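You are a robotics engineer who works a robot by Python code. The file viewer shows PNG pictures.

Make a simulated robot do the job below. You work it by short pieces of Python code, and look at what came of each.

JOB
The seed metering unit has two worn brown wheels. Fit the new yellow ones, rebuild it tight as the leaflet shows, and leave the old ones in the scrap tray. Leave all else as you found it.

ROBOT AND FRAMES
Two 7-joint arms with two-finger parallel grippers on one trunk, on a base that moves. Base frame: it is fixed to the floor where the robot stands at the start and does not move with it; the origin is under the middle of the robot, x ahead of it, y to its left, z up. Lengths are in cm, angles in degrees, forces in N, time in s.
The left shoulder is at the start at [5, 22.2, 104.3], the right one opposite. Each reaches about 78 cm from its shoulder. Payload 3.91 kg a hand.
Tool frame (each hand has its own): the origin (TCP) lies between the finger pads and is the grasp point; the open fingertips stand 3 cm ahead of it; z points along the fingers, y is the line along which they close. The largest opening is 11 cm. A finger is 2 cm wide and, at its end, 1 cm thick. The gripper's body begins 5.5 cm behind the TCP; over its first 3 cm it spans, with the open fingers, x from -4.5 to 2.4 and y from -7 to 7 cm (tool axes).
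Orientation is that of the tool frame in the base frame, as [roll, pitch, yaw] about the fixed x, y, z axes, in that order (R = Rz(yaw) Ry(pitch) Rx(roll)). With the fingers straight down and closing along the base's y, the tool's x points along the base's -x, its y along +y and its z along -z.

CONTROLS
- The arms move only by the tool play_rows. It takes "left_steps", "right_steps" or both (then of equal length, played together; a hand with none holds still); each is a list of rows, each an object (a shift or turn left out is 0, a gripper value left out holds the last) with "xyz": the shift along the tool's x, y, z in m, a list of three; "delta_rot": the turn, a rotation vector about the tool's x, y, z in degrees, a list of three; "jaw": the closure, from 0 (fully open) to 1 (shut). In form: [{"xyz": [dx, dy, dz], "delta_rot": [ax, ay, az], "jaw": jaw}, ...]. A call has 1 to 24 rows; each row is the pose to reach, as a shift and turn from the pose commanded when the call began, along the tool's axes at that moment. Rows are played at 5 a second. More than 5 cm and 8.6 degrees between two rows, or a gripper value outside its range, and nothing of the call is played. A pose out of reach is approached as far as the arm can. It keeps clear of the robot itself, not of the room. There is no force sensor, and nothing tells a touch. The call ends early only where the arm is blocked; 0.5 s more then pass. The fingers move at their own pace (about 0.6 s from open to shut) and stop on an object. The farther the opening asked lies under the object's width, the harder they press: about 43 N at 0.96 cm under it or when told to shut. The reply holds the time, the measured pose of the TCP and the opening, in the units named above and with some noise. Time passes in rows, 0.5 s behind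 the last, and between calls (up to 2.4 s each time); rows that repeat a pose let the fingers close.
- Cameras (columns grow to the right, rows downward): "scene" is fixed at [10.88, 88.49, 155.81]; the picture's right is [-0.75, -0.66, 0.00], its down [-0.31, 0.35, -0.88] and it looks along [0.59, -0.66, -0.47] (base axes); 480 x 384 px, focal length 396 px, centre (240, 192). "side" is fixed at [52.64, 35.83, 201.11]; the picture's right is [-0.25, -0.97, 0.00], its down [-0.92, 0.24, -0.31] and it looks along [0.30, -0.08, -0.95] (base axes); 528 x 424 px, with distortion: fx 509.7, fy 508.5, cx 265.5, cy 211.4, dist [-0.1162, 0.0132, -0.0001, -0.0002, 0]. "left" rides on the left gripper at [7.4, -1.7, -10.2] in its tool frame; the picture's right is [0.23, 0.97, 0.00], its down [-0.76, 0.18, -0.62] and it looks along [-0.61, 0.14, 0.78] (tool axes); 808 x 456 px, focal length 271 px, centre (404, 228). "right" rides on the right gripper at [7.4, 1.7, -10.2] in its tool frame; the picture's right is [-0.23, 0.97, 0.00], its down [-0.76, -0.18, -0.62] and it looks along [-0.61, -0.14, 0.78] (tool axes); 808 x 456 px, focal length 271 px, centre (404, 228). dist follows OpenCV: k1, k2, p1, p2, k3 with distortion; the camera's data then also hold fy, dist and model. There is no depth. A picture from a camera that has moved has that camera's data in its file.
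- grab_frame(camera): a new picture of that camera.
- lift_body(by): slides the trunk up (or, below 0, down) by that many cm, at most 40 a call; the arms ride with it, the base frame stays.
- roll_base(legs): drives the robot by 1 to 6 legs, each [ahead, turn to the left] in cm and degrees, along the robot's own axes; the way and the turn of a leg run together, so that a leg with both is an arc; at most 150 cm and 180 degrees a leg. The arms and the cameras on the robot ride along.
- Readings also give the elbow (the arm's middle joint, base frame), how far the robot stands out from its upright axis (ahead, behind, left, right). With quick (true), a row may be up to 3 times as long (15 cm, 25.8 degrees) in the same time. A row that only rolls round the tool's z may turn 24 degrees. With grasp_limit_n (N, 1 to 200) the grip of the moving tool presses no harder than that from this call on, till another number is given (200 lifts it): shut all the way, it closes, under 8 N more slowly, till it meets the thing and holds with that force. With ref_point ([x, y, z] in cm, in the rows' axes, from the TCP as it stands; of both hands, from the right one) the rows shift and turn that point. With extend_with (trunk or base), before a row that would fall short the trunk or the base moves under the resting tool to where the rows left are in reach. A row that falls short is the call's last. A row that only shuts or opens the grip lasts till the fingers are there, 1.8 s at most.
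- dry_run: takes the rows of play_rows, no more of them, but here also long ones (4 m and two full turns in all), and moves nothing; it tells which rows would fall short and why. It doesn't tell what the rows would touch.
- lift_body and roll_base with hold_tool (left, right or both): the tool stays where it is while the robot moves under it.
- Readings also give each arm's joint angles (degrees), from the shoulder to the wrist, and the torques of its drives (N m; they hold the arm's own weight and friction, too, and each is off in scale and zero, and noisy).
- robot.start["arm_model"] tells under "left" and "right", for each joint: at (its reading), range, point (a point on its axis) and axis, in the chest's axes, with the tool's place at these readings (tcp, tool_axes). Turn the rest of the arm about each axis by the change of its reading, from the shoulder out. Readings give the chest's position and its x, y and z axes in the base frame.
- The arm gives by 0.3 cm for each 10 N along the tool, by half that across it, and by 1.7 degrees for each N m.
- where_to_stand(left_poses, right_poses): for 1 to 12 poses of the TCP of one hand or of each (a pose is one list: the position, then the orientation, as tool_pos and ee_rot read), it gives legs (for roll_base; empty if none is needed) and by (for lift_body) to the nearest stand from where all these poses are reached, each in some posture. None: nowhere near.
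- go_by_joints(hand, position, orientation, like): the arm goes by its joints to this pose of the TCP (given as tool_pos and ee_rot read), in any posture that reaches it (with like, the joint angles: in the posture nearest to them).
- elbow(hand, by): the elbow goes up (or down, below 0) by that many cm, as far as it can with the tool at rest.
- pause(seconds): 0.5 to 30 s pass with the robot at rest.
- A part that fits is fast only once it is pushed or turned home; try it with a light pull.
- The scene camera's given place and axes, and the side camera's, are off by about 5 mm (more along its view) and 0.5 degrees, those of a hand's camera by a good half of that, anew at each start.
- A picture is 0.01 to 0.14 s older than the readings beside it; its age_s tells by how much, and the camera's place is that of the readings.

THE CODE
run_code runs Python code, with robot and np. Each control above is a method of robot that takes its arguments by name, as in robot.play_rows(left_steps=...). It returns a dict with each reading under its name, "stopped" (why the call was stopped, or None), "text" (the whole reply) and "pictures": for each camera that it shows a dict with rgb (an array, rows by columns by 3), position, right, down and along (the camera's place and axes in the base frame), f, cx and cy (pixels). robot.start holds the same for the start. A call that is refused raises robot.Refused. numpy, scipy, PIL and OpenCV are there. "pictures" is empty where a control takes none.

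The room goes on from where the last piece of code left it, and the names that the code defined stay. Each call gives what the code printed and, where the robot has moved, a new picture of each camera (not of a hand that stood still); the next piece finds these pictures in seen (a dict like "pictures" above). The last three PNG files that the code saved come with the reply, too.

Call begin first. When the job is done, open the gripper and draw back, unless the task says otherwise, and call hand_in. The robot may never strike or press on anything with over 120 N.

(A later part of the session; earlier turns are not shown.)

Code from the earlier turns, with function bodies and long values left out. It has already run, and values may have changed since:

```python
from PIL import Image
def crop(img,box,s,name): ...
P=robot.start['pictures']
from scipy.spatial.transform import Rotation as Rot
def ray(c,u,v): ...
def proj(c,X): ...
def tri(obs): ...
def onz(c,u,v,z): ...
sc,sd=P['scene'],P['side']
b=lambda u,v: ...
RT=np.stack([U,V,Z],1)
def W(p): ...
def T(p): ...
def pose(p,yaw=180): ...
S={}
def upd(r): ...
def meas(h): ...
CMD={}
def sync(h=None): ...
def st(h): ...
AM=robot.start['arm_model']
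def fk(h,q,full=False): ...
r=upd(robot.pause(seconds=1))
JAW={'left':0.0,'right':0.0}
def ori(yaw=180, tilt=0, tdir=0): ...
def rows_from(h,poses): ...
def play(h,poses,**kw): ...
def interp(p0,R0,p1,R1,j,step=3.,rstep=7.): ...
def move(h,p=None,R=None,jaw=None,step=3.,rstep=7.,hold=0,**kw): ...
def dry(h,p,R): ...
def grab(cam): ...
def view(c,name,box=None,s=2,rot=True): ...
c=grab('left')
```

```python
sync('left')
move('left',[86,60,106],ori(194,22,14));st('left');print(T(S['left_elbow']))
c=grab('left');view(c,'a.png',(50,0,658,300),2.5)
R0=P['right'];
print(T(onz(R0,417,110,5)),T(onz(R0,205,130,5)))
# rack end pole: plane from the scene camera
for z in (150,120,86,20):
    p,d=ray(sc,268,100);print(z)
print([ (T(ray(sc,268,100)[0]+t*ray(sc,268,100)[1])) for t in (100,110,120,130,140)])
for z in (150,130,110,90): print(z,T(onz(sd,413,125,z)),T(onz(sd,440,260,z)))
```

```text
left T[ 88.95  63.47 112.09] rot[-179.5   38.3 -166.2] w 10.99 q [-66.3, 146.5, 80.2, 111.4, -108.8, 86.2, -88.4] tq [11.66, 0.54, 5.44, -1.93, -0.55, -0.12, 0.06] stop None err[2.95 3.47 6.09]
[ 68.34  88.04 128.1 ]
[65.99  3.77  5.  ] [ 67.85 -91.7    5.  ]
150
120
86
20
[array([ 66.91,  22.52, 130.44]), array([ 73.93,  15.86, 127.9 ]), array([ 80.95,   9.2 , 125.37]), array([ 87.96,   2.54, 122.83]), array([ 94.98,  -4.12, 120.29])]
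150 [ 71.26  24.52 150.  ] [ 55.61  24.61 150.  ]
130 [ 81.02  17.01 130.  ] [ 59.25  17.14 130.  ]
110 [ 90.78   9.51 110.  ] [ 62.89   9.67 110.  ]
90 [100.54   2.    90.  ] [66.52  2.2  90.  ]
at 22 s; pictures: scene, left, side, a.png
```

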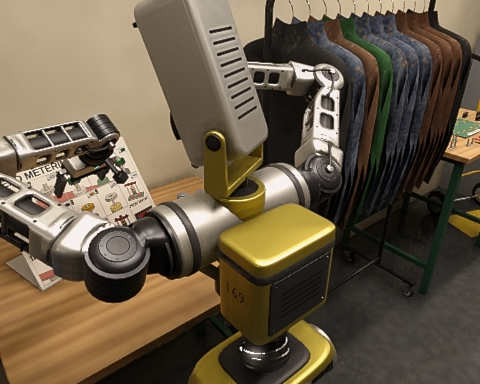

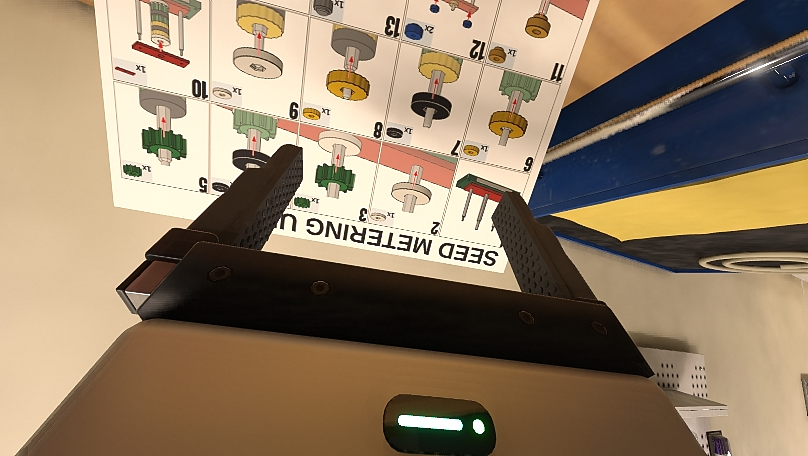

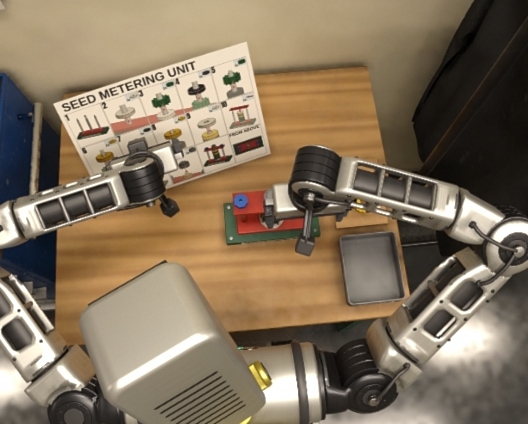

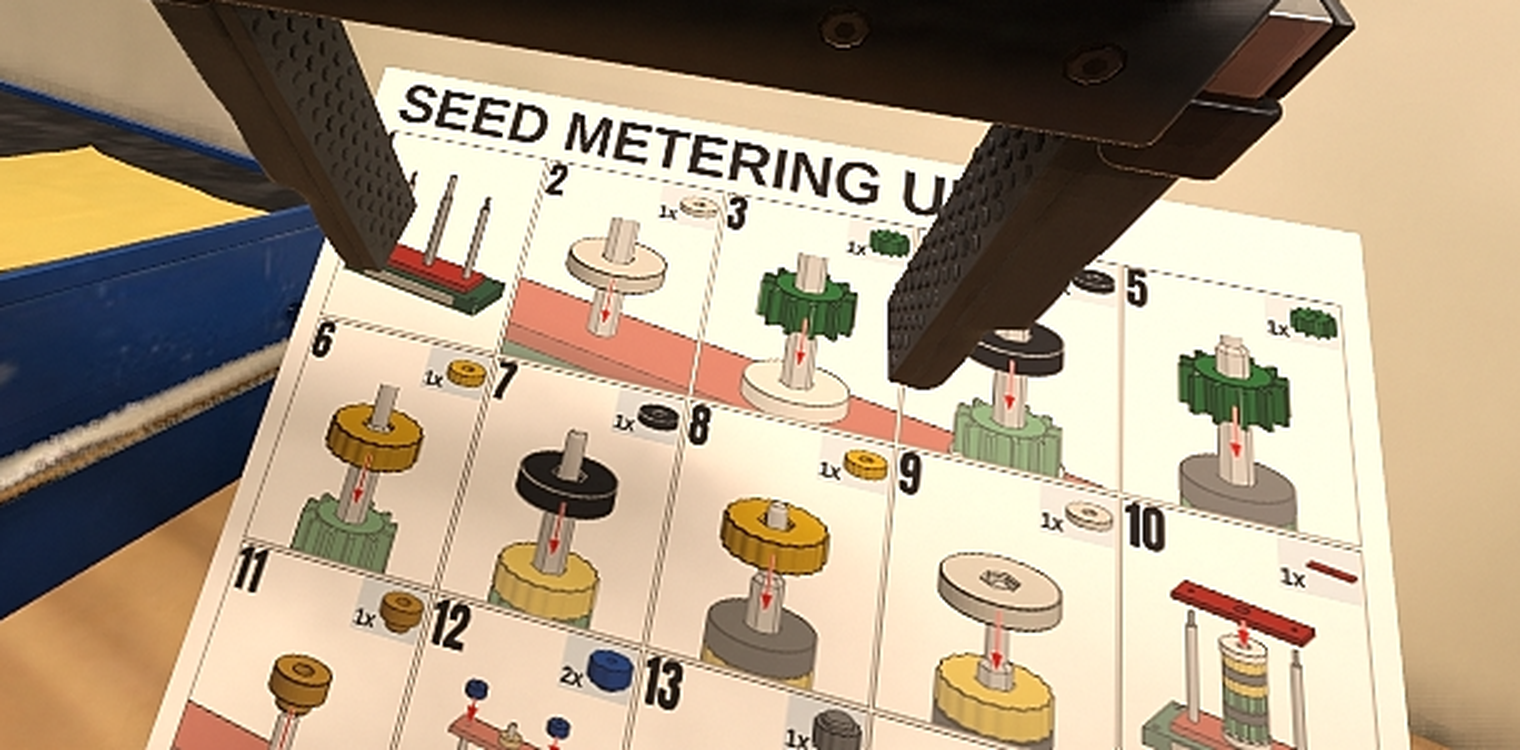

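```python
print(S['text'])
from scipy.optimize import least_squares
RNG=np.array(AM['right']['range'])
def ik(h,p,R,q0,wq=0.002,elb=None):
    pw=W(p)
    def f(q):
        P_,RR,pts=fk(h,q,True)
        e=[P_-pw,Rot.from_matrix(RR@R.T).as_rotvec(degrees=True)*0.5,wq*(q-np.array(q0))]
        if elb is not None: e.append(0.02*(T(pts[3])-np.array(elb)))
        return np.concatenate(e)
    s=least_squares(f,np.clip(q0,RNG[:,0]+1,RNG[:,1]-1),bounds=(RNG[:,0],RNG[:,1]))
    P_,RR,pts=fk(h,s.x,True)
    return s.x,np.linalg.norm(s.fun[:6]),T(pts[3])
def iks(h,p,R,n=25):
    out=[];rs=np.random.RandomState(0)
    for i in range(n):
        q0=rs.uniform(RNG[:,0],RNG[:,1]);q,e,el=ik(h,p,R,q0,wq=0.0005)
        if e<0.1: out.append((round(float(np.min(np.minimum(q-RNG[:,0],RNG[:,1]-q))),0),q.round(0),el))
    out.sort(key=lambda x:-x[0]);return out
for o in iks('left',[84,62,108],ori(194,22,14))[:12]: print(o)
print()
for o in iks('right',[81,39.5,104],ori(180))[:12]: print(o)
```

```text
time: 21.7
left_tool_pos: [97.87, 48.6, 112.09]
left_ee_rot: [-179.5, 38.3, -175.3]
left_width: 10.99
left_joint angles: [-66.3, 146.5, 80.2, 111.4, -108.8, 86.2, -88.4]
left_joint torques: [11.66, 0.54, 5.44, -1.93, -0.55, -0.12, 0.06]
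left_elbow: [81.4, 76.12, 128.1]
left hand out of reach, approached as far as the arm can: row 1 (row 1: joint 1, 2 at its end (1 is at the shoulder); short by 2.3 cm and 5.0 degrees)
right_tool_pos: [76.77, 23.25, 118.11]
right_ee_rot: [-179.9, 0.0, 171.1]
right_width: 10.99
right_joint angles: [131.4, 46.6, -97.8, 117.2, -54.5, 97.2, -109.1]
right_joint torques: [8.55, -2.29, 5.36, -3.14, -0.05, 0.05, -0.11]
right_elbow: [61.69, -1.33, 132.3]
left joints allow a turn about the tool's z of: [80.0, -260.0]
trunk travel left (down, up): [-42.4, 5.9]
robot x, y, heading: [47.12, 44.0, -8.9]
stands out: [53.4, 29.3, 43.1, 48.7]
chest position: [47.29, 44.23, 118.08]
chest axes: [[0.9879, -0.1551, 0.0], [0.1551, 0.9879, -0.0001], [0.0, 0.0001, 1.0]]
(31.0, array([ 116.,   32., -104.,  113.,  -92.,   83.,  -87.]), array([ 68.48,  87.63, 128.94]))
(10.0, array([  90.,   32.,  -75.,  113., -107.,  105.,  -90.]), array([ 70.86,  87.59, 118.65]))
(6.0, array([  85.,   31.,  -70.,  113.,   70., -109.,   88.]), array([ 71.11,  87.06, 116.66]))
(0.0, array([  78.,   28.,  -62.,  113.,   65., -115.,   85.]), array([ 71.35,  85.87, 113.57]))
(0.0, array([  78.,   28.,  -62.,  113., -115.,  115.,  -95.]), array([ 71.35,  85.88, 113.58]))
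(0.0, array([  78.,   28.,  -62.,  113., -115.,  115.,  -95.]), array([ 71.35,  85.88, 113.58]))
(0.0, array([  78.,   28.,  -62.,  113.,   65., -115.,   85.]), array([ 71.35,  85.87, 113.57]))
(0.0, array([  78.,   28.,  -62.,  113.,   65., -115.,   85.]), array([ 71.35,  85.87, 113.57]))
(0.0, array([ 151.,    7., -147.,  113.,  -58.,   42.,  -99.]), array([ 60.57,  76.19, 143.14]))

(36.0, array([ 113.,   34., -109.,  107.,  -73.,   79., -112.]), array([ 68.62,  13.85, 127.72]))
(24.0, array([ 99.,  36., -92., 107.,  98., -91.,  71.]), array([ 69.65,  12.97, 122.03]))
(24.0, array([  99.,   36.,  -92.,  107.,  -82.,   91., -109.]), array([ 69.65,  12.97, 122.07]))
(9.0, array([  82.,   34.,  -70.,  107.,   88., -106.,   72.]), array([ 70.33,  13.88, 115.04]))
(7.0, array([  80.,   34.,  -69.,  107.,  -93.,  108., -109.]), array([ 70.36,  14.06, 114.44]))
(0.0, array([ -63.,  147.,   66.,  107.,  -70.,   76., -113.]), array([ 68.28,  14.34, 129.22]))
(0.0, array([  73.,   30.,  -59.,  107.,  -99.,  115., -109.]), array([ 70.42,  15.41, 111.11]))
(0.0, array([  73.,   30.,  -59.,  107.,   81., -115.,   71.]), array([ 70.42,  15.41, 111.12]))
(0.0, array([  73.,   30.,  -59.,  107.,   81., -115.,   71.]), array([ 70.42,  15.41, 111.12]))
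(0.0, array([  73.,   30.,  -59.,  107.,   81., -115.,   71.]), array([ 70.42,  15.41, 111.12]))
(0.0, array([ 141.,   14., -147.,  107.,  -39.,   51., -132.]), array([ 64.31,  23.03, 139.84]))
(0.0, array([-66., 146.,  70., 107., 107., -79.,  68.]), array([ 68.58,  13.9 , 127.92]))
at 22 s; pictures: none, as the robot has not moved
```

```python
def play(h,poses,**kw):
    r=None
    for i in range(0,len(poses),24):
        ch=poses[i:i+24]
        r=upd(robot.play_rows(**{h+'_steps':rows_from(h,ch)},**kw))
        CMD[h]=(ch[-1][0].copy(),ch[-1][1].copy());JAW[h]=ch[-1][2]
        odd=[l for l in r['text'].split('\n') if ('reach' in l or 'short' in l or 'block' in l)]
        if r['stopped'] or odd:
            sync(h);raise RuntimeError(f"STOPPED {r['stopped']} {odd}")
    return r
def gbj(h,p,R,like):
    r=upd(robot.go_by_joints(hand=h,position=[float(x) for x in W(p)],orientation=[float(x) for x in Rot.from_matrix(R).as_euler('xyz',degrees=True)],like=[float(x) for x in like]))
    CMD[h]=(W(p),R);st(h);return r
sync('left')
move('left',[82,68,124],ori(194,35,14));st('left')
move('left',[74,74,130],ori(190,25,10));st('left')
q,e,el=ik('left',[74,74,130],ori(190,25,10),[116,32,-104,113,-92,83,-87]);print(q,e,el)
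try:
    r=gbj('left',[74,74,130],ori(190,25,10),q);print(r['text'])
except robot.Refused as ex: print('refused',ex)
```

```text
left T[ 82.28  67.81 124.04] rot[-179.8   35.2 -165.6] w 10.99 q [-45.3, 138.2, 82.5, 113.4, -85.7, 93.9, -97.6] tq [9.11, 2.62, 4.29, -3.79, -0.48, -0.02, 0.15] stop None err[ 0.28 -0.19  0.04]
left T[ 73.87  74.26 130.07] rot[ 179.8   25.1 -169.7] w 10.99 q [-26.8, 127.0, 78.4, 112.3, -63.9, 103.1, -112.1] tq [6.28, 4.97, 3.65, -4.24, -0.33, -0.1, 0.15] stop None err[-0.13  0.26  0.07]
[ 139.93   53.33  -85.88  111.84  -68.2   110.05 -109.17] 0.0005113935890298066 [ 56.78  96.05 133.19]
refused it found no way there; nothing moved
at 24 s; pictures: scene, left, side
```

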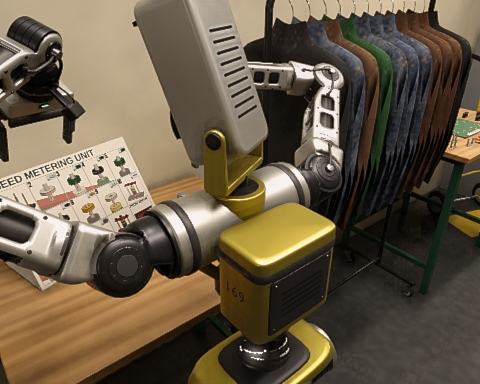

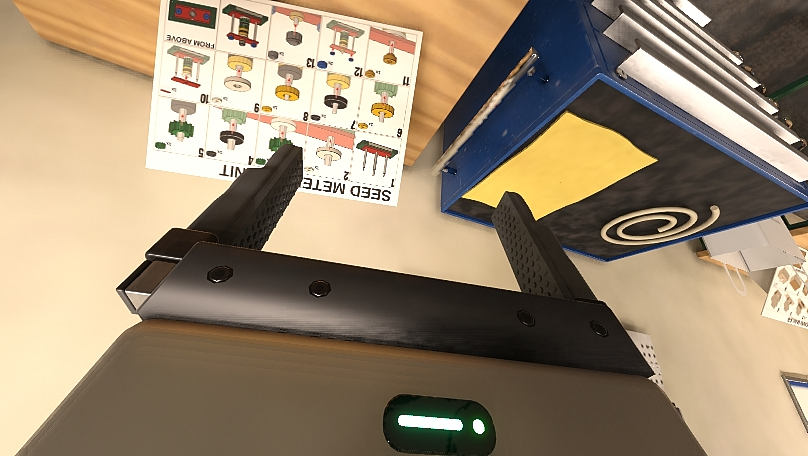

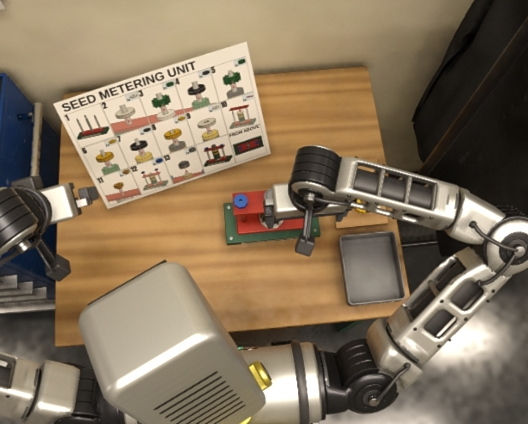

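```python
L1=seen['left']
print(T(tri([(L1,601,76),(sd,0,0)])[0]) if 0 else '')
Lprev=c
ql=np.array(S['left_joint angles'])
# cabinet top corner (back right) from two left pictures
print(T(tri([(L1,442,210),(Lprev,535,218)])[0]),tri([(L1,442,210),(Lprev,535,218)])[1])
for p,tl in [([76,90,125],45),([80,92,125],60),([72,92,122],35),([78,86,122],45),([70,96,125],35)]:
    R=ori(185,tl,5)
    qa,e,el=ik('left',p,R,ql,elb=[45,103,120]);
    qb0=qa.copy();qb0[0]+=180 if qa[0]<-10 else 150;qb0[1]=180-qa[1];qb0[2]-=180
    qb,e2,el2=ik('left',p,R,qb0,elb=[45,103,120])
    path=np.array([T(fk('left',qa+(qb-qa)*t)[0]) for t in np.linspace(0,1,21)])
    print(p,tl,qa.round(),round(e,2),el,qb.round(),round(e2,2),np.linalg.norm(path-p,axis=1).max().round(1),path[:,2].min().round(1))
```

```text
[114.12  98.65  99.4 ] [1.63, 1.63]
[76, 90, 125] 45 [ -29.   90.   77.  124.  -91.   94. -143.] 0.0 [ 45.77 103.1  119.84] [ 152.   90. -104.  124.  -91.   94. -143.] 0.0 0.1 125.0
[80, 92, 125] 60 [ -36.   84.   77.  125. -104.   77. -145.] 0.0 [ 44.18 103.15 117.26] [ 140.   96.  -99.  125. -104.   76. -145.] 0.0 3.4 125.0
[72, 92, 122] 35 [ -31.   85.   81.  124.  -86.  105. -147.] 0.0 [ 44.29 103.15 117.5 ] [ 147.   95.  -97.  124.  -86.  104. -147.] 0.0 2.5 122.0
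[78, 86, 122] 45 [ -32.   94.   72.  129.  -95.   88. -133.] 0.0 [ 47.04 102.89 121.36] [ 149.   86. -109.  129.  -95.   88. -133.] 0.0 2.0 121.1
[70, 96, 125] 35 [ -27.   84.   84.  116.  -85.  112. -155.] 0.0 [ 44.11 103.15 117.3 ] [ 151.   96.  -94.  116.  -85.  112. -155.] 0.0 3.0 125.0
at 24 s; pictures: none, as the robot has not moved
```

```python
R=ori(185,45,5)
move('left',[76,90,126],R);st('left');print(T(S['left_elbow']))
q=np.array(S['left_joint angles']);qb=q.copy();qb[0]+=175;qb[1]=180-q[1];qb[2]-=175
qb,e,el=ik('left',[76,90,126],R,qb,elb=[45,103,120]);print(qb,e,el)
try:
    r=gbj('left',[76,90,126],R,qb);print(r['text'])
except robot.Refused as ex: print('refused',ex)
```

```text
left T[ 76.04  89.65 126.25] rot[ 179.8   45.  -175. ] w 10.99 q [-23.1, 92.2, 72.5, 122.3, -90.0, 95.4, -142.3] tq [4.67, 8.42, 4.26, -2.21, -0.52, -0.61, 0.12] stop None err[ 0.04 -0.35  0.25]
[ 46.06 103.09 120.63]
[ 152.1    88.45 -102.96  122.    -90.2    95.22 -143.21] 0.0005041282225538241 [ 46.07 103.02 120.51]
left T[ 76.17  89.96 126.12] rot[ 179.8   44.9 -175.1] w 10.99 q [-33.4, 91.8, 82.9, 121.8, -90.1, 95.6, -143.3] tq [4.23, 7.58, 3.97, -2.27, -0.4, -0.62, 0.1] stop None err[ 0.17 -0.04  0.12]
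time: 31.8
left_tool_pos: [89.44, 76.78, 126.12]
left_ee_rot: [179.8, 44.9, 175.8]
left_width: 10.99
left_joint angles: [-33.4, 91.8, 82.9, 121.8, -90.1, 95.6, -143.3]
left_joint torques: [4.23, 7.58, 3.97, -2.27, -0.4, -0.62, 0.1]
left_elbow: [61.97, 94.08, 120.58]
right_tool_pos: [76.76, 23.25, 118.11]
right_ee_rot: [-179.9, 0.0, 171.1]
right_width: 10.99
right_joint angles: [131.5, 46.6, -98.0, 117.3, -54.5, 97.0, -109.1]
right_joint torques: [9.01, -1.98, 5.06, -3.21, -0.12, 0.06, -0.05]
right_elbow: [61.98, -1.22, 132.63]
trunk travel left (down, up): [-42.4, 5.9]
robot x, y, heading: [47.12, 44.0, -8.9]
stands out: [39.8, 29.3, 58.0, 48.7]
chest position: [47.17, 44.12, 118.17]
chest axes: [[0.9879, -0.1551, 0.0], [0.1551, 0.9879, 0.0], [0.0, 0.0, 1.0]]
at 32 s; pictures: scene, left, side
```

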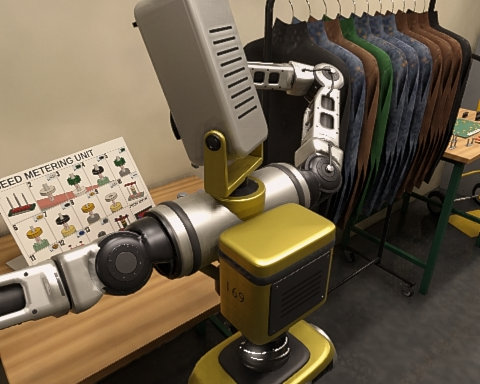

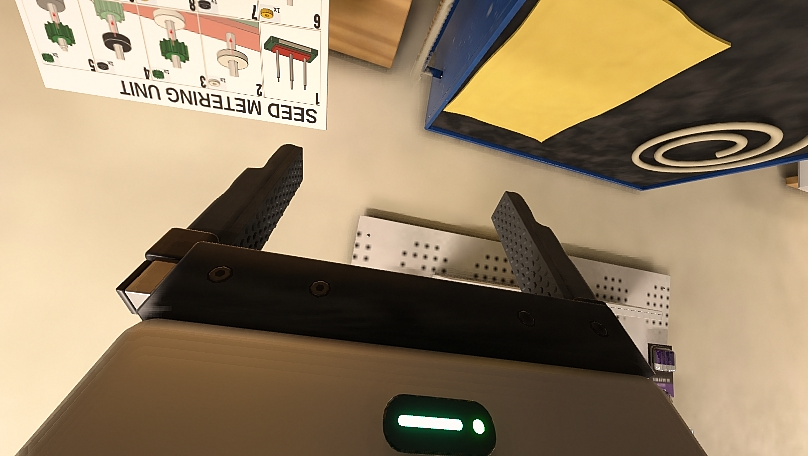

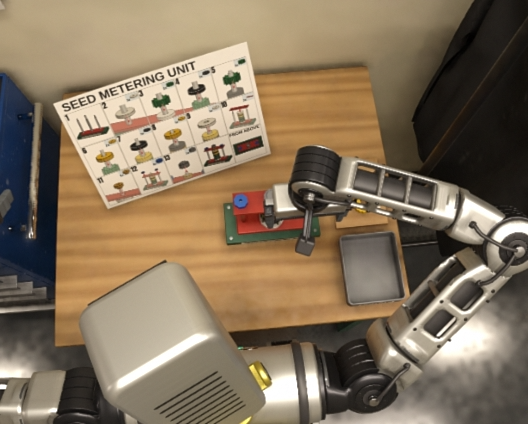

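```python
q=np.array(S['left_joint angles'])
R=ori(185,40,5);p=[82,82,124]
qb,e,el=ik('left',p,R,[135,60,-92,122,-90,95,-130]);print(qb,e,el)
path=np.array([T(fk('left',q+(qb-q)*t)[0]) for t in np.linspace(0,1,11)]);print(path)
try:
    r=gbj('left',p,R,qb)
except robot.Refused as ex: print('refused',ex)
```

```text
[ 132.11   70.96  -93.75  118.52  -92.25   90.48 -128.74] 0.00012058775403659848 [ 53.14 100.77 125.85]
[[ 76.02  89.91 126.08]
 [ 76.02  90.84 125.12]
 [ 76.35  91.14 124.03]
 [ 77.04  90.7  123.01]
 [ 78.02  89.54 122.23]
 [ 79.11  87.82 121.8 ]
 [ 80.16  85.8  121.75]
 [ 81.01  83.85 122.02]
 [ 81.62  82.33 122.5 ]
 [ 81.95  81.62 123.16]
 [ 82.    82.   124.  ]]
left T[ 82.04  81.96 123.93] rot[-180.    40.1 -175. ] w 10.99 q [-46.1, 109.0, 84.1, 118.9, -92.2, 89.6, -128.4] tq [6.31, 5.03, 4.8, -2.66, -0.51, -0.46, 0.12] stop None err[ 0.04 -0.04 -0.07]
at 38 s; pictures: scene, left, side
```

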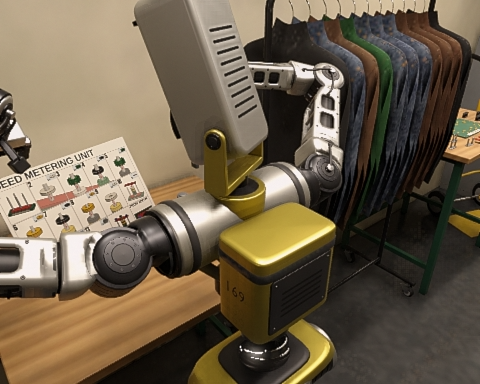

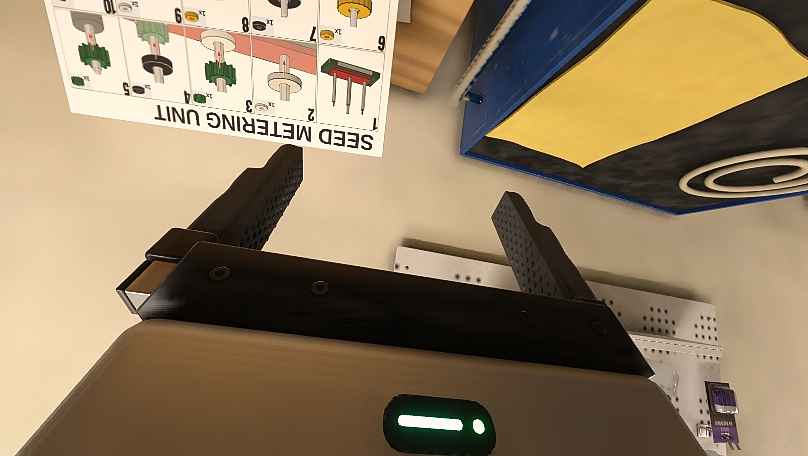

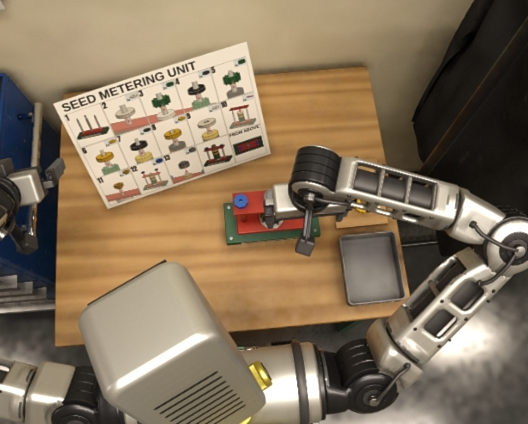

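```python
WP=[[-20,78,78,115,-90,60,-140],[35,75,20,115,-90,60,-140],[85,70,-35,115,-90,60,-140],[125,58,-85,115,-90,70,-130]]
for w in WP:
    P_,RR,pts=fk('left',w,True);print(w,T(P_),'elbow',T(pts[3]),'wrist',T(pts[5]),'z',T(RR[:,2]))
```

```text
[-20, 78, 78, 115, -90, 60, -140] [ 77.04  95.43 137.7 ] elbow [ 43.42 102.86 114.11] wrist [ 58.26  98.26 138.44] z [ 0.99 -0.15 -0.04]
[35, 75, 20, 115, -90, 60, -140] [ 81.8   87.65 136.4 ] elbow [ 50.08 102.28 113.58] wrist [ 64.21  94.71 137.58] z [ 0.93 -0.37 -0.06]
[85, 70, -35, 115, -90, 60, -140] [ 84.48  75.95 136.18] elbow [ 55.87 100.95 118.92] wrist [ 68.78  85.97 139.95] z [ 0.83 -0.53 -0.2 ]
[125, 58, -85, 115, -90, 70, -130] [ 85.49  68.38 128.88] elbow [ 58.72  97.57 128.43] wrist [ 71.6   74.6  140.26] z [ 0.73 -0.33 -0.6 ]
at 38 s; pictures: none, as the robot has not moved
```

```python
for w in WP:
    P_,RR=fk('left',w)
    try: gbj('left',T(P_),RR,w)
    except robot.Refused as ex: print('refused',ex);break
print(T(S['left_elbow']))
```

```text
left T[ 77.12  95.38 137.65] rot[ -94.4   59.8 -102.3] w 10.99 q [42.7, 142.8, -34.7, 115.0, -150.6, -18.1, -48.1] tq [-0.02, 6.92, 4.77, -4.76, 0.41, 0.22, 0.12] stop None err[ 0.08 -0.05 -0.05]
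left T[ 81.74  87.68 136.43] rot[ -96.4   58.4 -117.3] w 10.99 q [32.0, 134.3, -21.6, 115.2, -148.9, -18.0, -49.7] tq [2.88, 6.92, 4.36, -4.56, 0.25, 0.02, 0.07] stop None err[-0.06  0.04  0.06]
left T[ 84.49  75.97 136.24] rot[-118.    64.9 -148.2] w 10.99 q [14.7, 140.9, -0.8, 115.0, -148.0, -18.5, -50.3] tq [4.69, 5.5, 3.41, -5.37, 0.23, 0.15, 0.07] stop None err[ 0.02 -0.02  0.09]
refused it found no way there; nothing moved
[ 40.86  92.57 141.33]
at 44 s; pictures: scene, left, side
```

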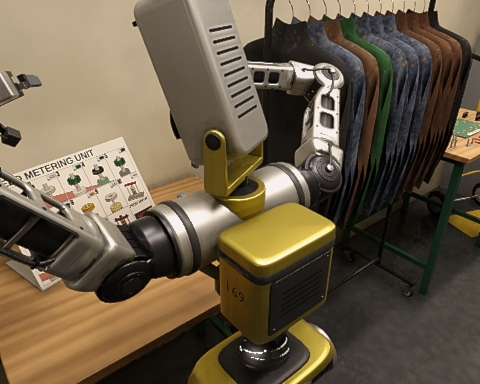

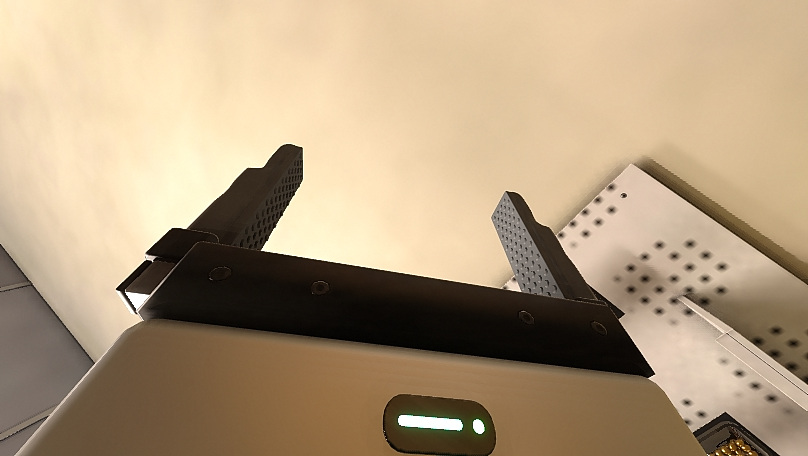

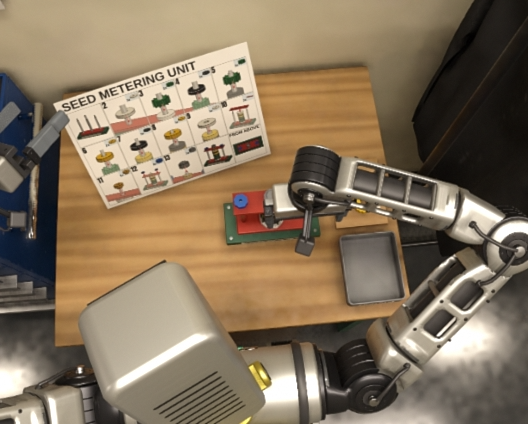

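```python
sync('left')
R=ori(185,60,5)
move('left',[79,91,130],R);st('left');print(T(S['left_elbow']))
ez=S['left_elbow'][2]
r=upd(robot.elbow(hand='left',by=float(111-ez)));print(r['text']);st('left');print(T(S['left_elbow']))
```

```text
Traceback (most recent call last):
  File "code18", line 4, in <module>
    move('left',[79,91,130],R);st('left');print(T(S['left_elbow']))
    ~~~~^^^^^^^^^^^^^^^^^^^^^^
  File "code8", line 29, in move
    return play(h,ps,**kw)
  File "code12", line 10, in play
    sync(h);raise RuntimeError(f"STOPPED {r['stopped']} {odd}")
            ^^^^^^^^^^^^^^^^^^^^^^^^^^^^^^^^^^^^^^^^^^^^^^^^^^^
RuntimeError: STOPPED None ['left hand out of reach, approached as far as the arm can: row 3 (row 3: joint 2, 5 at its end (1 is at the shoulder); short by 2.7 cm and 7.0 degrees)']
at 45 s; pictures: scene, left, side
```

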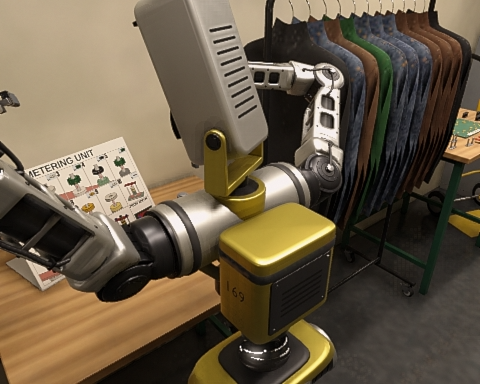

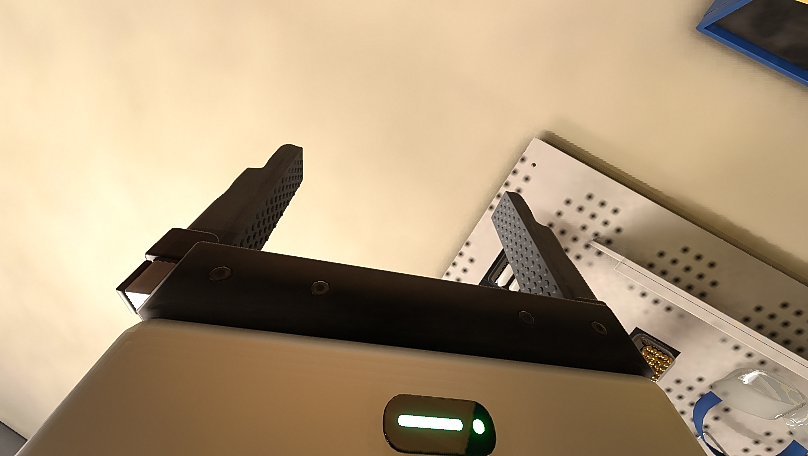

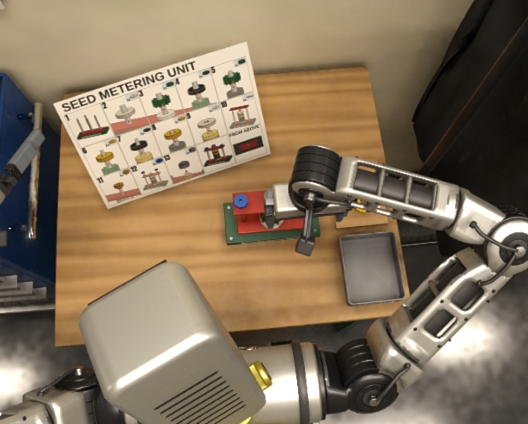

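```python
st('left');print(T(S['left_elbow']))
r=upd(robot.elbow(hand='left',by=-18));print(r['text']);st('left');print(T(S['left_elbow']))
```

```text
left T[ 82.71  81.1  133.9 ] rot[-138.9   65.4 -158.2] w 10.99 q [22.0, 146.3, -10.8, 117.8, -164.1, -18.8, -38.0] tq [3.29, 6.13, 3.17, -5.33, 0.36, 0.51, 0.09] stop None err[0. 0. 0.]
[ 37.1   90.07 141.7 ]
time: 45.8
left_tool_pos: [94.51, 67.01, 133.9]
left_ee_rot: [-138.7, 65.3, -167.5]
left_width: 10.99
left_joint angles: [21.9, 146.3, -10.8, 117.8, -164.0, -18.8, -38.0]
left_joint torques: [2.68, 6.2, 3.33, -5.63, 0.28, 0.49, 0.11]
left_elbow: [50.72, 83.0, 141.7]
left hand out of reach, approached as far as the arm can: row 1
right_tool_pos: [76.76, 23.24, 118.11]
right_ee_rot: [-179.9, 0.0, 171.1]
right_width: 10.99
right_joint angles: [131.5, 46.7, -98.1, 117.4, -54.6, 96.8, -109.1]
right_joint torques: [9.12, -2.46, 5.3, -2.64, -0.12, 0.08, -0.06]
right_elbow: [61.68, -1.08, 132.28]
trunk travel left (down, up): [-42.5, 5.8]
robot x, y, heading: [47.12, 44.0, -8.9]
stands out: [47.9, 29.3, 45.4, 48.7]
chest position: [47.24, 44.19, 118.22]
chest axes: [[0.9879, -0.1551, 0.0], [0.1551, 0.9879, 0.0], [0.0, 0.0, 1.0]]
left T[ 82.72  81.11 133.9 ] rot[-138.7   65.3 -158.4] w 10.99 q [21.9, 146.3, -10.8, 117.8, -164.0, -18.8, -38.0] tq [2.68, 6.2, 3.33, -5.63, 0.28, 0.49, 0.11] stop None err[0.01 0.01 0.  ]
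[ 36.95  89.98 141.7 ]
at 46 s; pictures: scene, side
```

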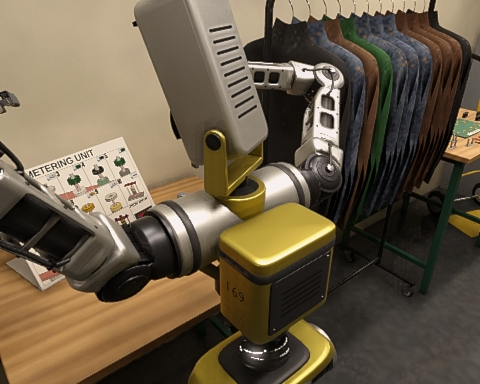

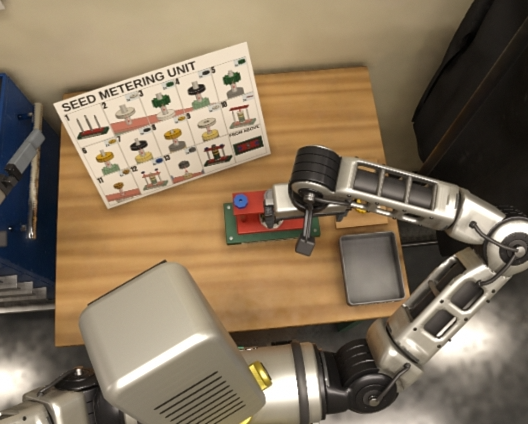

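```python
R=ori(185,45,5)
try:
    gbj('left',[76,90,126],R,[-29,90,77,124,-91,94,-143]);print(T(S['left_elbow']))
    r=upd(robot.elbow(hand='left',by=-7));print([l for l in r['text'].split('\n') if 'reach' in l]);st('left');print(T(S['left_elbow']))
except robot.Refused as ex: print('refused',ex)
```

```text
left T[ 75.99  90.07 126.1 ] rot[ 179.7   44.9 -174.9] w 10.99 q [35.0, 131.3, -10.2, 122.1, -64.8, 54.6, -152.0] tq [2.42, 6.35, 4.07, -4.22, -0.19, -0.56, 0.15] stop None err[-0.01  0.07  0.1 ]
[ 34.88  96.21 135.37]
[]
left T[ 76.02  90.11 126.09] rot[-179.9   45.  -174.6] w 10.99 q [39.0, 113.1, -2.8, 122.2, -77.7, 72.3, -145.2] tq [2.31, 7.59, 4.75, -3.3, -0.42, -0.65, 0.14] stop None err[0.02 0.11 0.09]
[ 38.66 100.84 128.66]
at 50 s; pictures: scene, left, side
```

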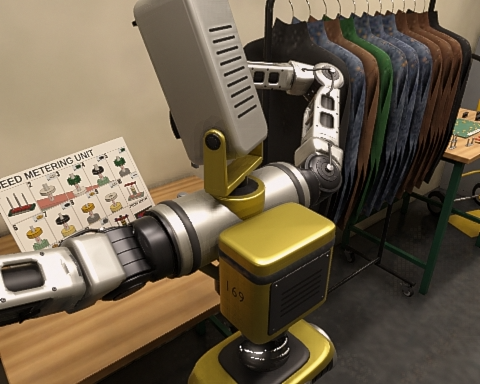

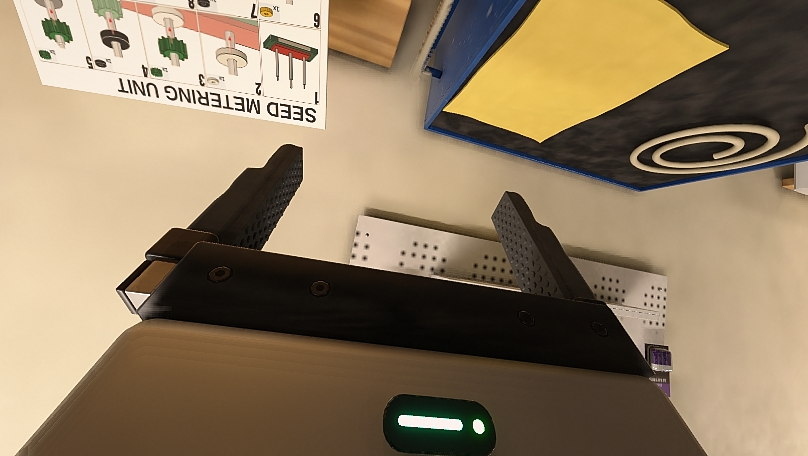

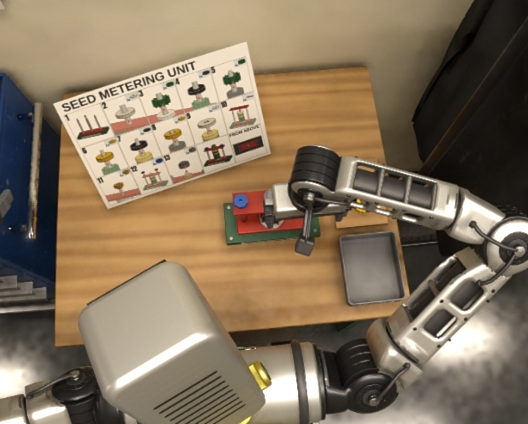

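```python
q=np.array(S['left_joint angles']);P_,RR,pts=fk('left',q,True)
qs=q.copy();qs[1]=90;_,_,ps=fk('left',qs,True);E=ps[3];w=pts[5];Lf=np.linalg.norm(pts[5]-pts[3])
print(T(E),T(w),Lf,np.linalg.norm(w-E))
dw=(w-E)/np.linalg.norm(w-E)*(Lf-np.linalg.norm(w-E));print(T(dw))
move('left',T(CMD['left'][0]+dw));st('left');print(T(S['left_elbow']))
for k in range(4):
    r=upd(robot.elbow(hand='left',by=-4.5));print([l for l in r['text'].split('\n') if 'reach' in l]);st('left');print(T(S['left_elbow']))
    if S['left_elbow'][2]<114: break
```

```text
[ 46.13 103.15 119.43] [ 62.67  88.79 139.44] 28.866769728300216 29.664661996651173
[-0.44  0.39 -0.54]
left T[ 75.57  90.44 125.33] rot[-180.    45.2 -174.8] w 10.99 q [43.5, 112.6, -7.4, 123.4, -78.5, 72.4, -145.8] tq [2.68, 6.3, 4.29, -3.21, -0.42, -0.69, 0.06] stop None err[ 0.01  0.05 -0.13]
[ 38.12 100.6  128.07]
[]
left T[ 75.57  90.42 125.32] rot[-180.    45.  -174.8] w 10.99 q [49.1, 99.6, -5.5, 123.6, -85.7, 85.6, -143.8] tq [2.87, 6.73, 4.56, -2.66, -0.38, -0.65, 0.11] stop None err[ 0.02  0.03 -0.14]
[ 42.04 102.78 123.06]
[]
left T[ 75.58  90.42 125.31] rot[-180.    45.  -174.8] w 10.99 q [48.4, 91.6, 0.2, 123.0, -89.6, 94.2, -143.5] tq [3.77, 6.87, 3.89, -2.21, -0.39, -0.65, 0.1] stop None err[ 0.03  0.04 -0.15]
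[ 45.27 103.28 120.05]
[]
left T[ 75.57  90.42 125.32] rot[-180.    45.1 -174.8] w 10.99 q [50.9, 78.0, 5.3, 123.5, -97.1, 107.8, -144.4] tq [5.35, 6.43, 3.02, -1.66, -0.3, -0.68, 0.15] stop None err[ 0.02  0.03 -0.14]
[ 50.53 102.36 115.98]
['left hand out of reach, approached as far as the arm can: row 1']
left T[ 75.56  90.44 125.32] rot[-180.    44.9 -174.8] w 10.99 q [55.5, 72.2, 4.6, 122.8, -100.2, 114.3, -145.3] tq [5.05, 5.8, 3.17, -1.19, -0.37, -0.71, 0.12] stop None err[ 0.    0.05 -0.14]
[ 52.99 101.67 114.48]
at 54 s; pictures: scene, left, side
```

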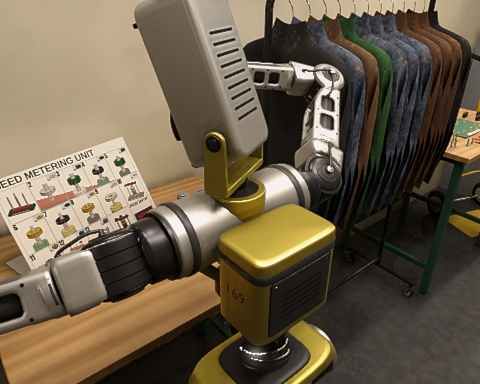

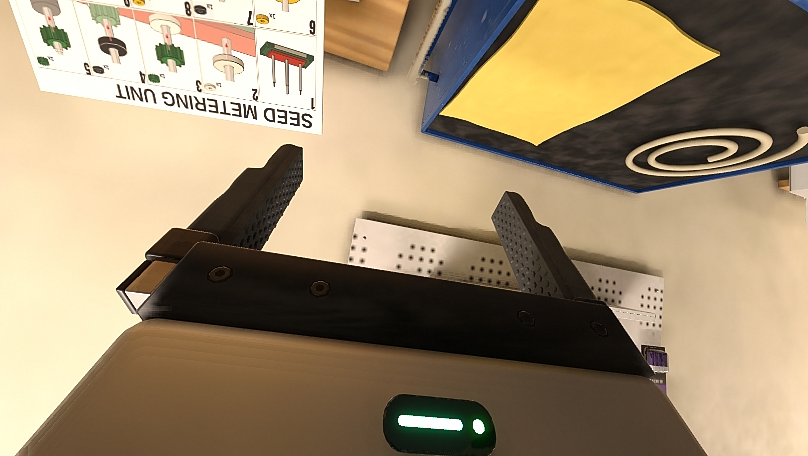

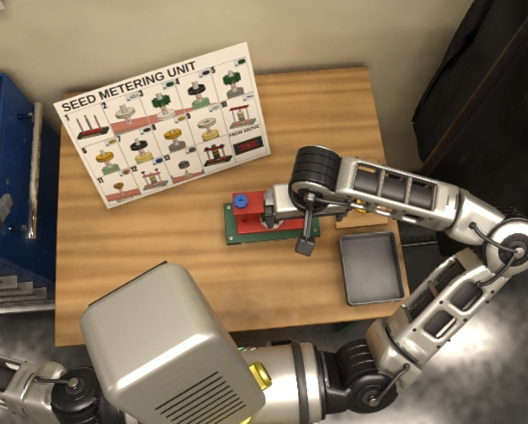

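```python
move('left',[84,76,122],ori(190,50,10));st('left');print(T(S['left_elbow']))
move('left',[87,62,110],ori(194,35,14));st('left');print(T(S['left_elbow']))
move('left',[87,58,103],ori(194,25,14));st('left');print(T(S['left_elbow']))
c=grab('left');view(c,'a.png',(50,0,658,300),2.5)
```

```text
left T[ 84.1   76.25 122.1 ] rot[-179.8   50.  -169.8] w 10.99 q [92.2, 56.7, -54.5, 126.4, -117.1, 105.5, -114.3] tq [8.22, 0.57, 4.71, -1.57, -0.58, -0.46, 0.06] stop None err[0.1  0.25 0.1 ]
[ 62.17  97.45 120.17]
left T[ 87.12  62.32 109.98] rot[-180.    35.  -165.8] w 10.99 q [91.9, 31.4, -77.8, 113.4, -119.0, 103.3, -91.0] tq [11.26, 0.82, 5.87, -0.47, -0.5, -0.11, 0.05] stop None err[ 0.12  0.32 -0.02]
[ 70.98  87.42 119.68]
left T[ 87.07  58.17 103.1 ] rot[ 179.8   24.9 -166.2] w 10.99 q [85.5, 24.2, -80.8, 105.1, -117.3, 99.3, -89.8] tq [12.55, 0.48, 6.02, -0.02, -0.32, 0.02, 0.07] stop None err[0.07 0.17 0.1 ]
[ 72.44  83.82 116.3 ]
at 59 s; pictures: scene, left, side, a.png
```

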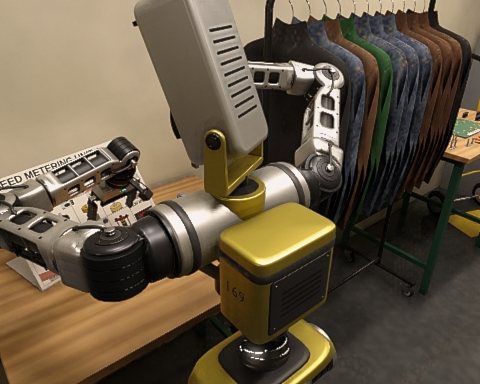

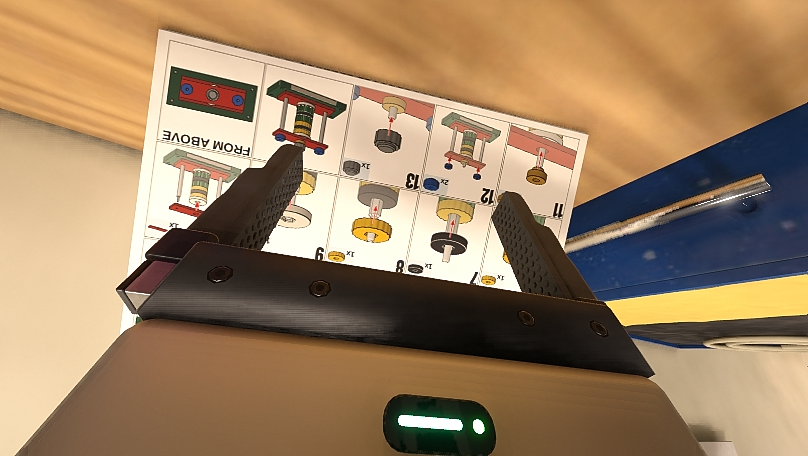

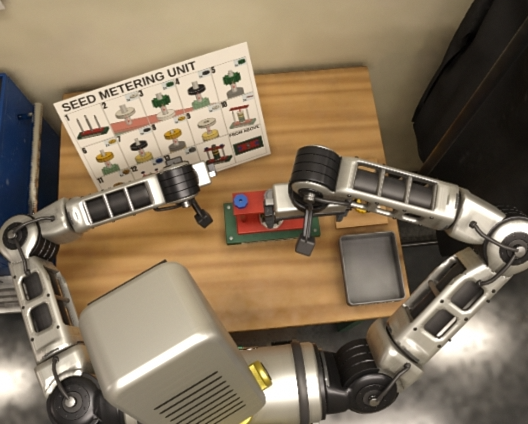

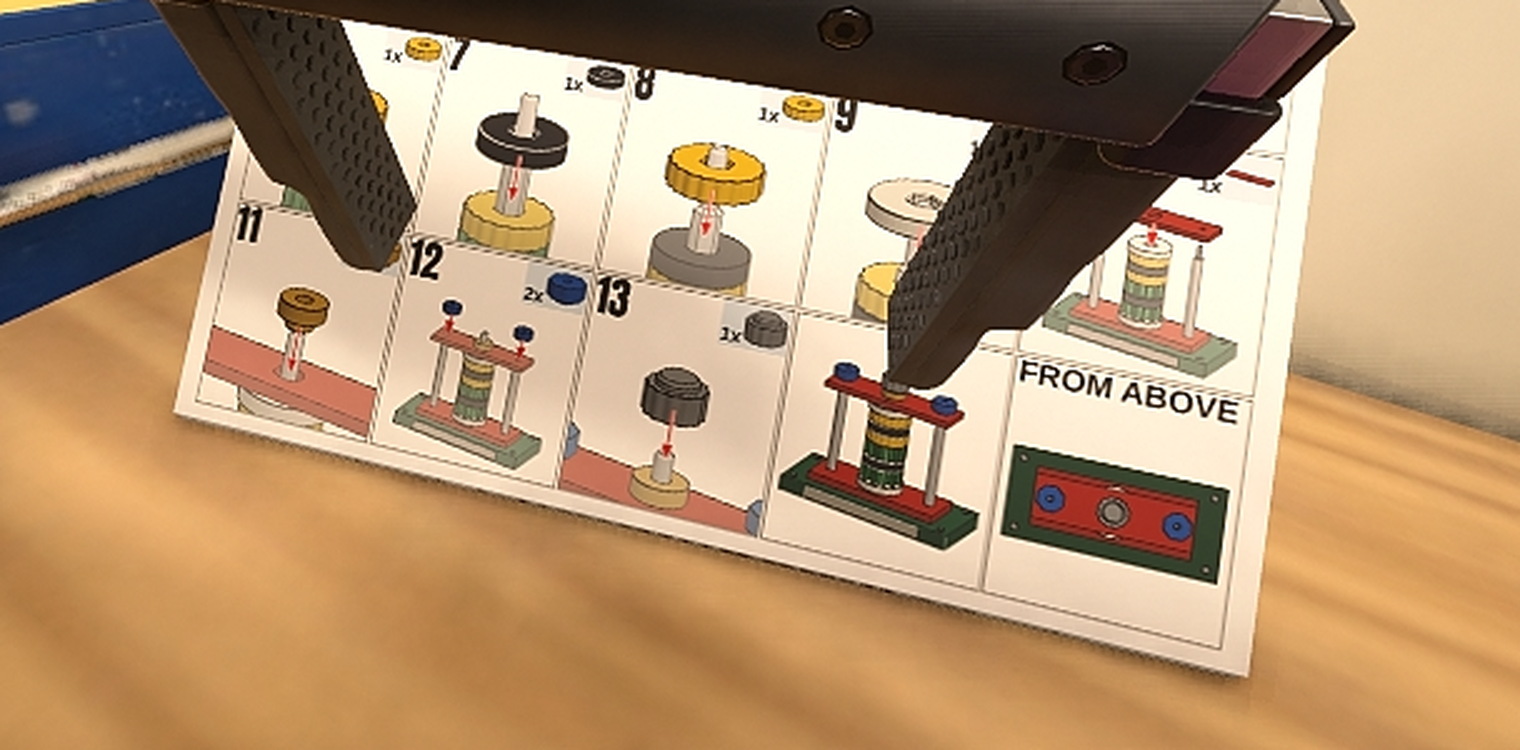

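```python
CAMOFF={'left':np.array([7.4,-1.7,-10.2]),'right':np.array([7.4,1.7,-10.2])}
def campose(h,cam,head,tilt):
    R=ori(head+180,tilt,head);return T(W(cam)-R@CAMOFF[h]),R
for cam,hd,tl in [([66,58,104],-50,55),([60,50,104],-27,55),([70,62,104],-64,55)]:
    p,R=campose('left',cam,hd,tl);q,e,el=ik('left',p,R,S['left_joint angles']);print(p,q.round(),round(e,2),el,T(fk('left',q,True)[2][5]))
```

```text
[ 75.4   49.44 104.21] [  79.   38.  -88.  139. -145.   61. -118.] 0.0 [ 68.89  89.98 113.68] [ 65.4   61.36 115.11]
[ 72.    45.79 104.21] [  86.   11.  -95.  138. -152.   98.  -83.] 0.0 [ 74.06  76.93 115.73] [ 58.13  52.86 115.11]
[ 77.05  51.42 104.21] [  79.   47.  -85.  133. -124.   42. -148.] 0.0 [ 65.76  93.91 114.13] [ 70.23  65.41 115.11]
at 59 s; pictures: none, as the robot has not moved
```

```python
move('left',[78,62,110],ori(170,35,-10));
p,R=campose('left',[63.5,60.5,106],-50,50);move('left',p,R);st('left');print(T(S['left_elbow']))
L0=grab('left');view(L0,'a.png',(250,0,600,260),4)
move('right',[76,33,114],ori(180));st('right');print(T(S['right_elbow']))
R0=grab('right');view(R0,'b.png',(250,0,620,260),4)
```

```text
Traceback (most recent call last):
  File "code24", line 3, in <module>
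    p,R=campose('left',[63.5,60.5,106],-50,50);move('left',p,R);st('left');print(T(S['left_elbow']))
                                               ~~~~^^^^^^^^^^^^
  File "code8", line 29, in move
    return play(h,ps,**kw)
  File "code12", line 10, in play
    sync(h);raise RuntimeError(f"STOPPED {r['stopped']} {odd}")
            ^^^^^^^^^^^^^^^^^^^^^^^^^^^^^^^^^^^^^^^^^^^^^^^^^^^
RuntimeError: STOPPED None ['left hand out of reach, approached as far as the arm can: row 6 (row 6: joint 4 at its end (1 is at the shoulder); short by 1.7 cm and 6.0 degrees)']
at 62 s; pictures: scene, left, side
```

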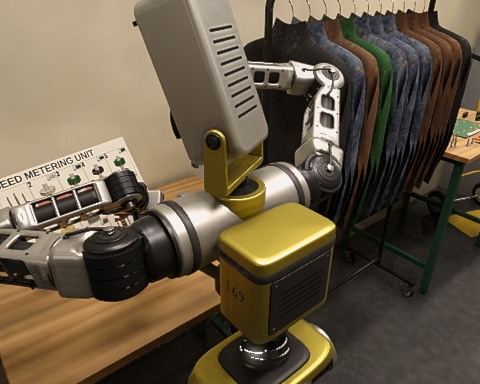

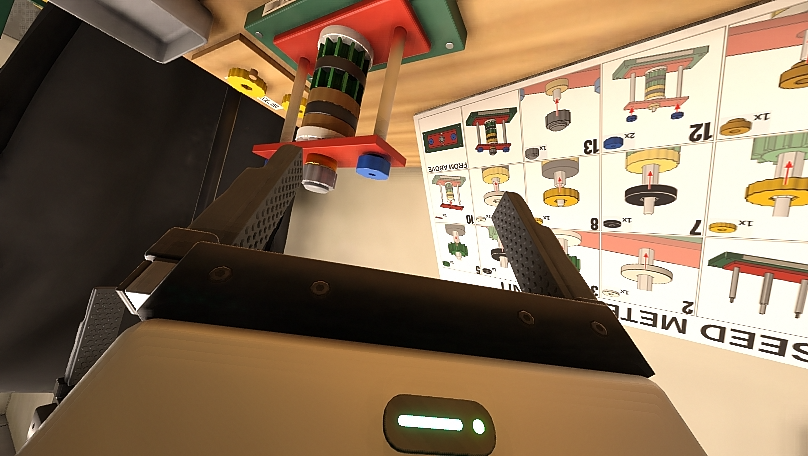

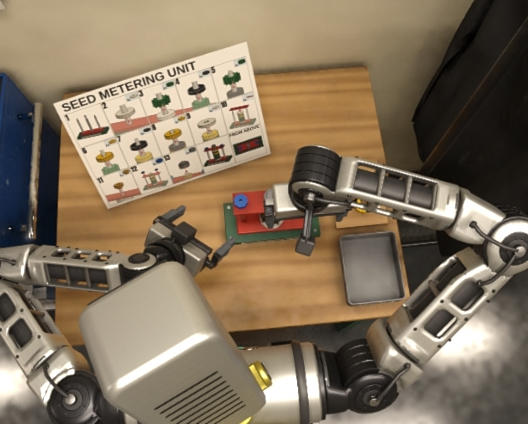

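```python
st('left')
L0=grab('left');view(L0,'a.png',(200,0,480,210),5)
move('right',[77,34,112],ori(180));st('right');print(T(S['right_elbow']))
R0=grab('right');view(R0,'b.png',(230,0,630,260),4)
```

```text
left T[ 74.47  54.47 106.36] rot[-178.9   45.9  142.5] w 10.99 q [81.7, 40.7, -78.4, 144.0, -129.6, 77.8, -114.2] tq [8.43, 1.16, 4.77, -0.09, -0.53, -0.34, 0.13] stop None err[0. 0. 0.]
right T[ 77.21  34.15 111.98] rot[-180.    -0.1 -179.8] w 10.99 q [121.9, 46.4, -102.6, 114.1, -65.7, 91.4, -114.5] tq [10.4, -0.91, 6.35, -1.78, -0.17, 0.01, 0.05] stop None err[ 0.21  0.15 -0.02]
[ 63.32   8.82 129.74]
at 63 s; pictures: scene, right, side, a.png, b.png
```

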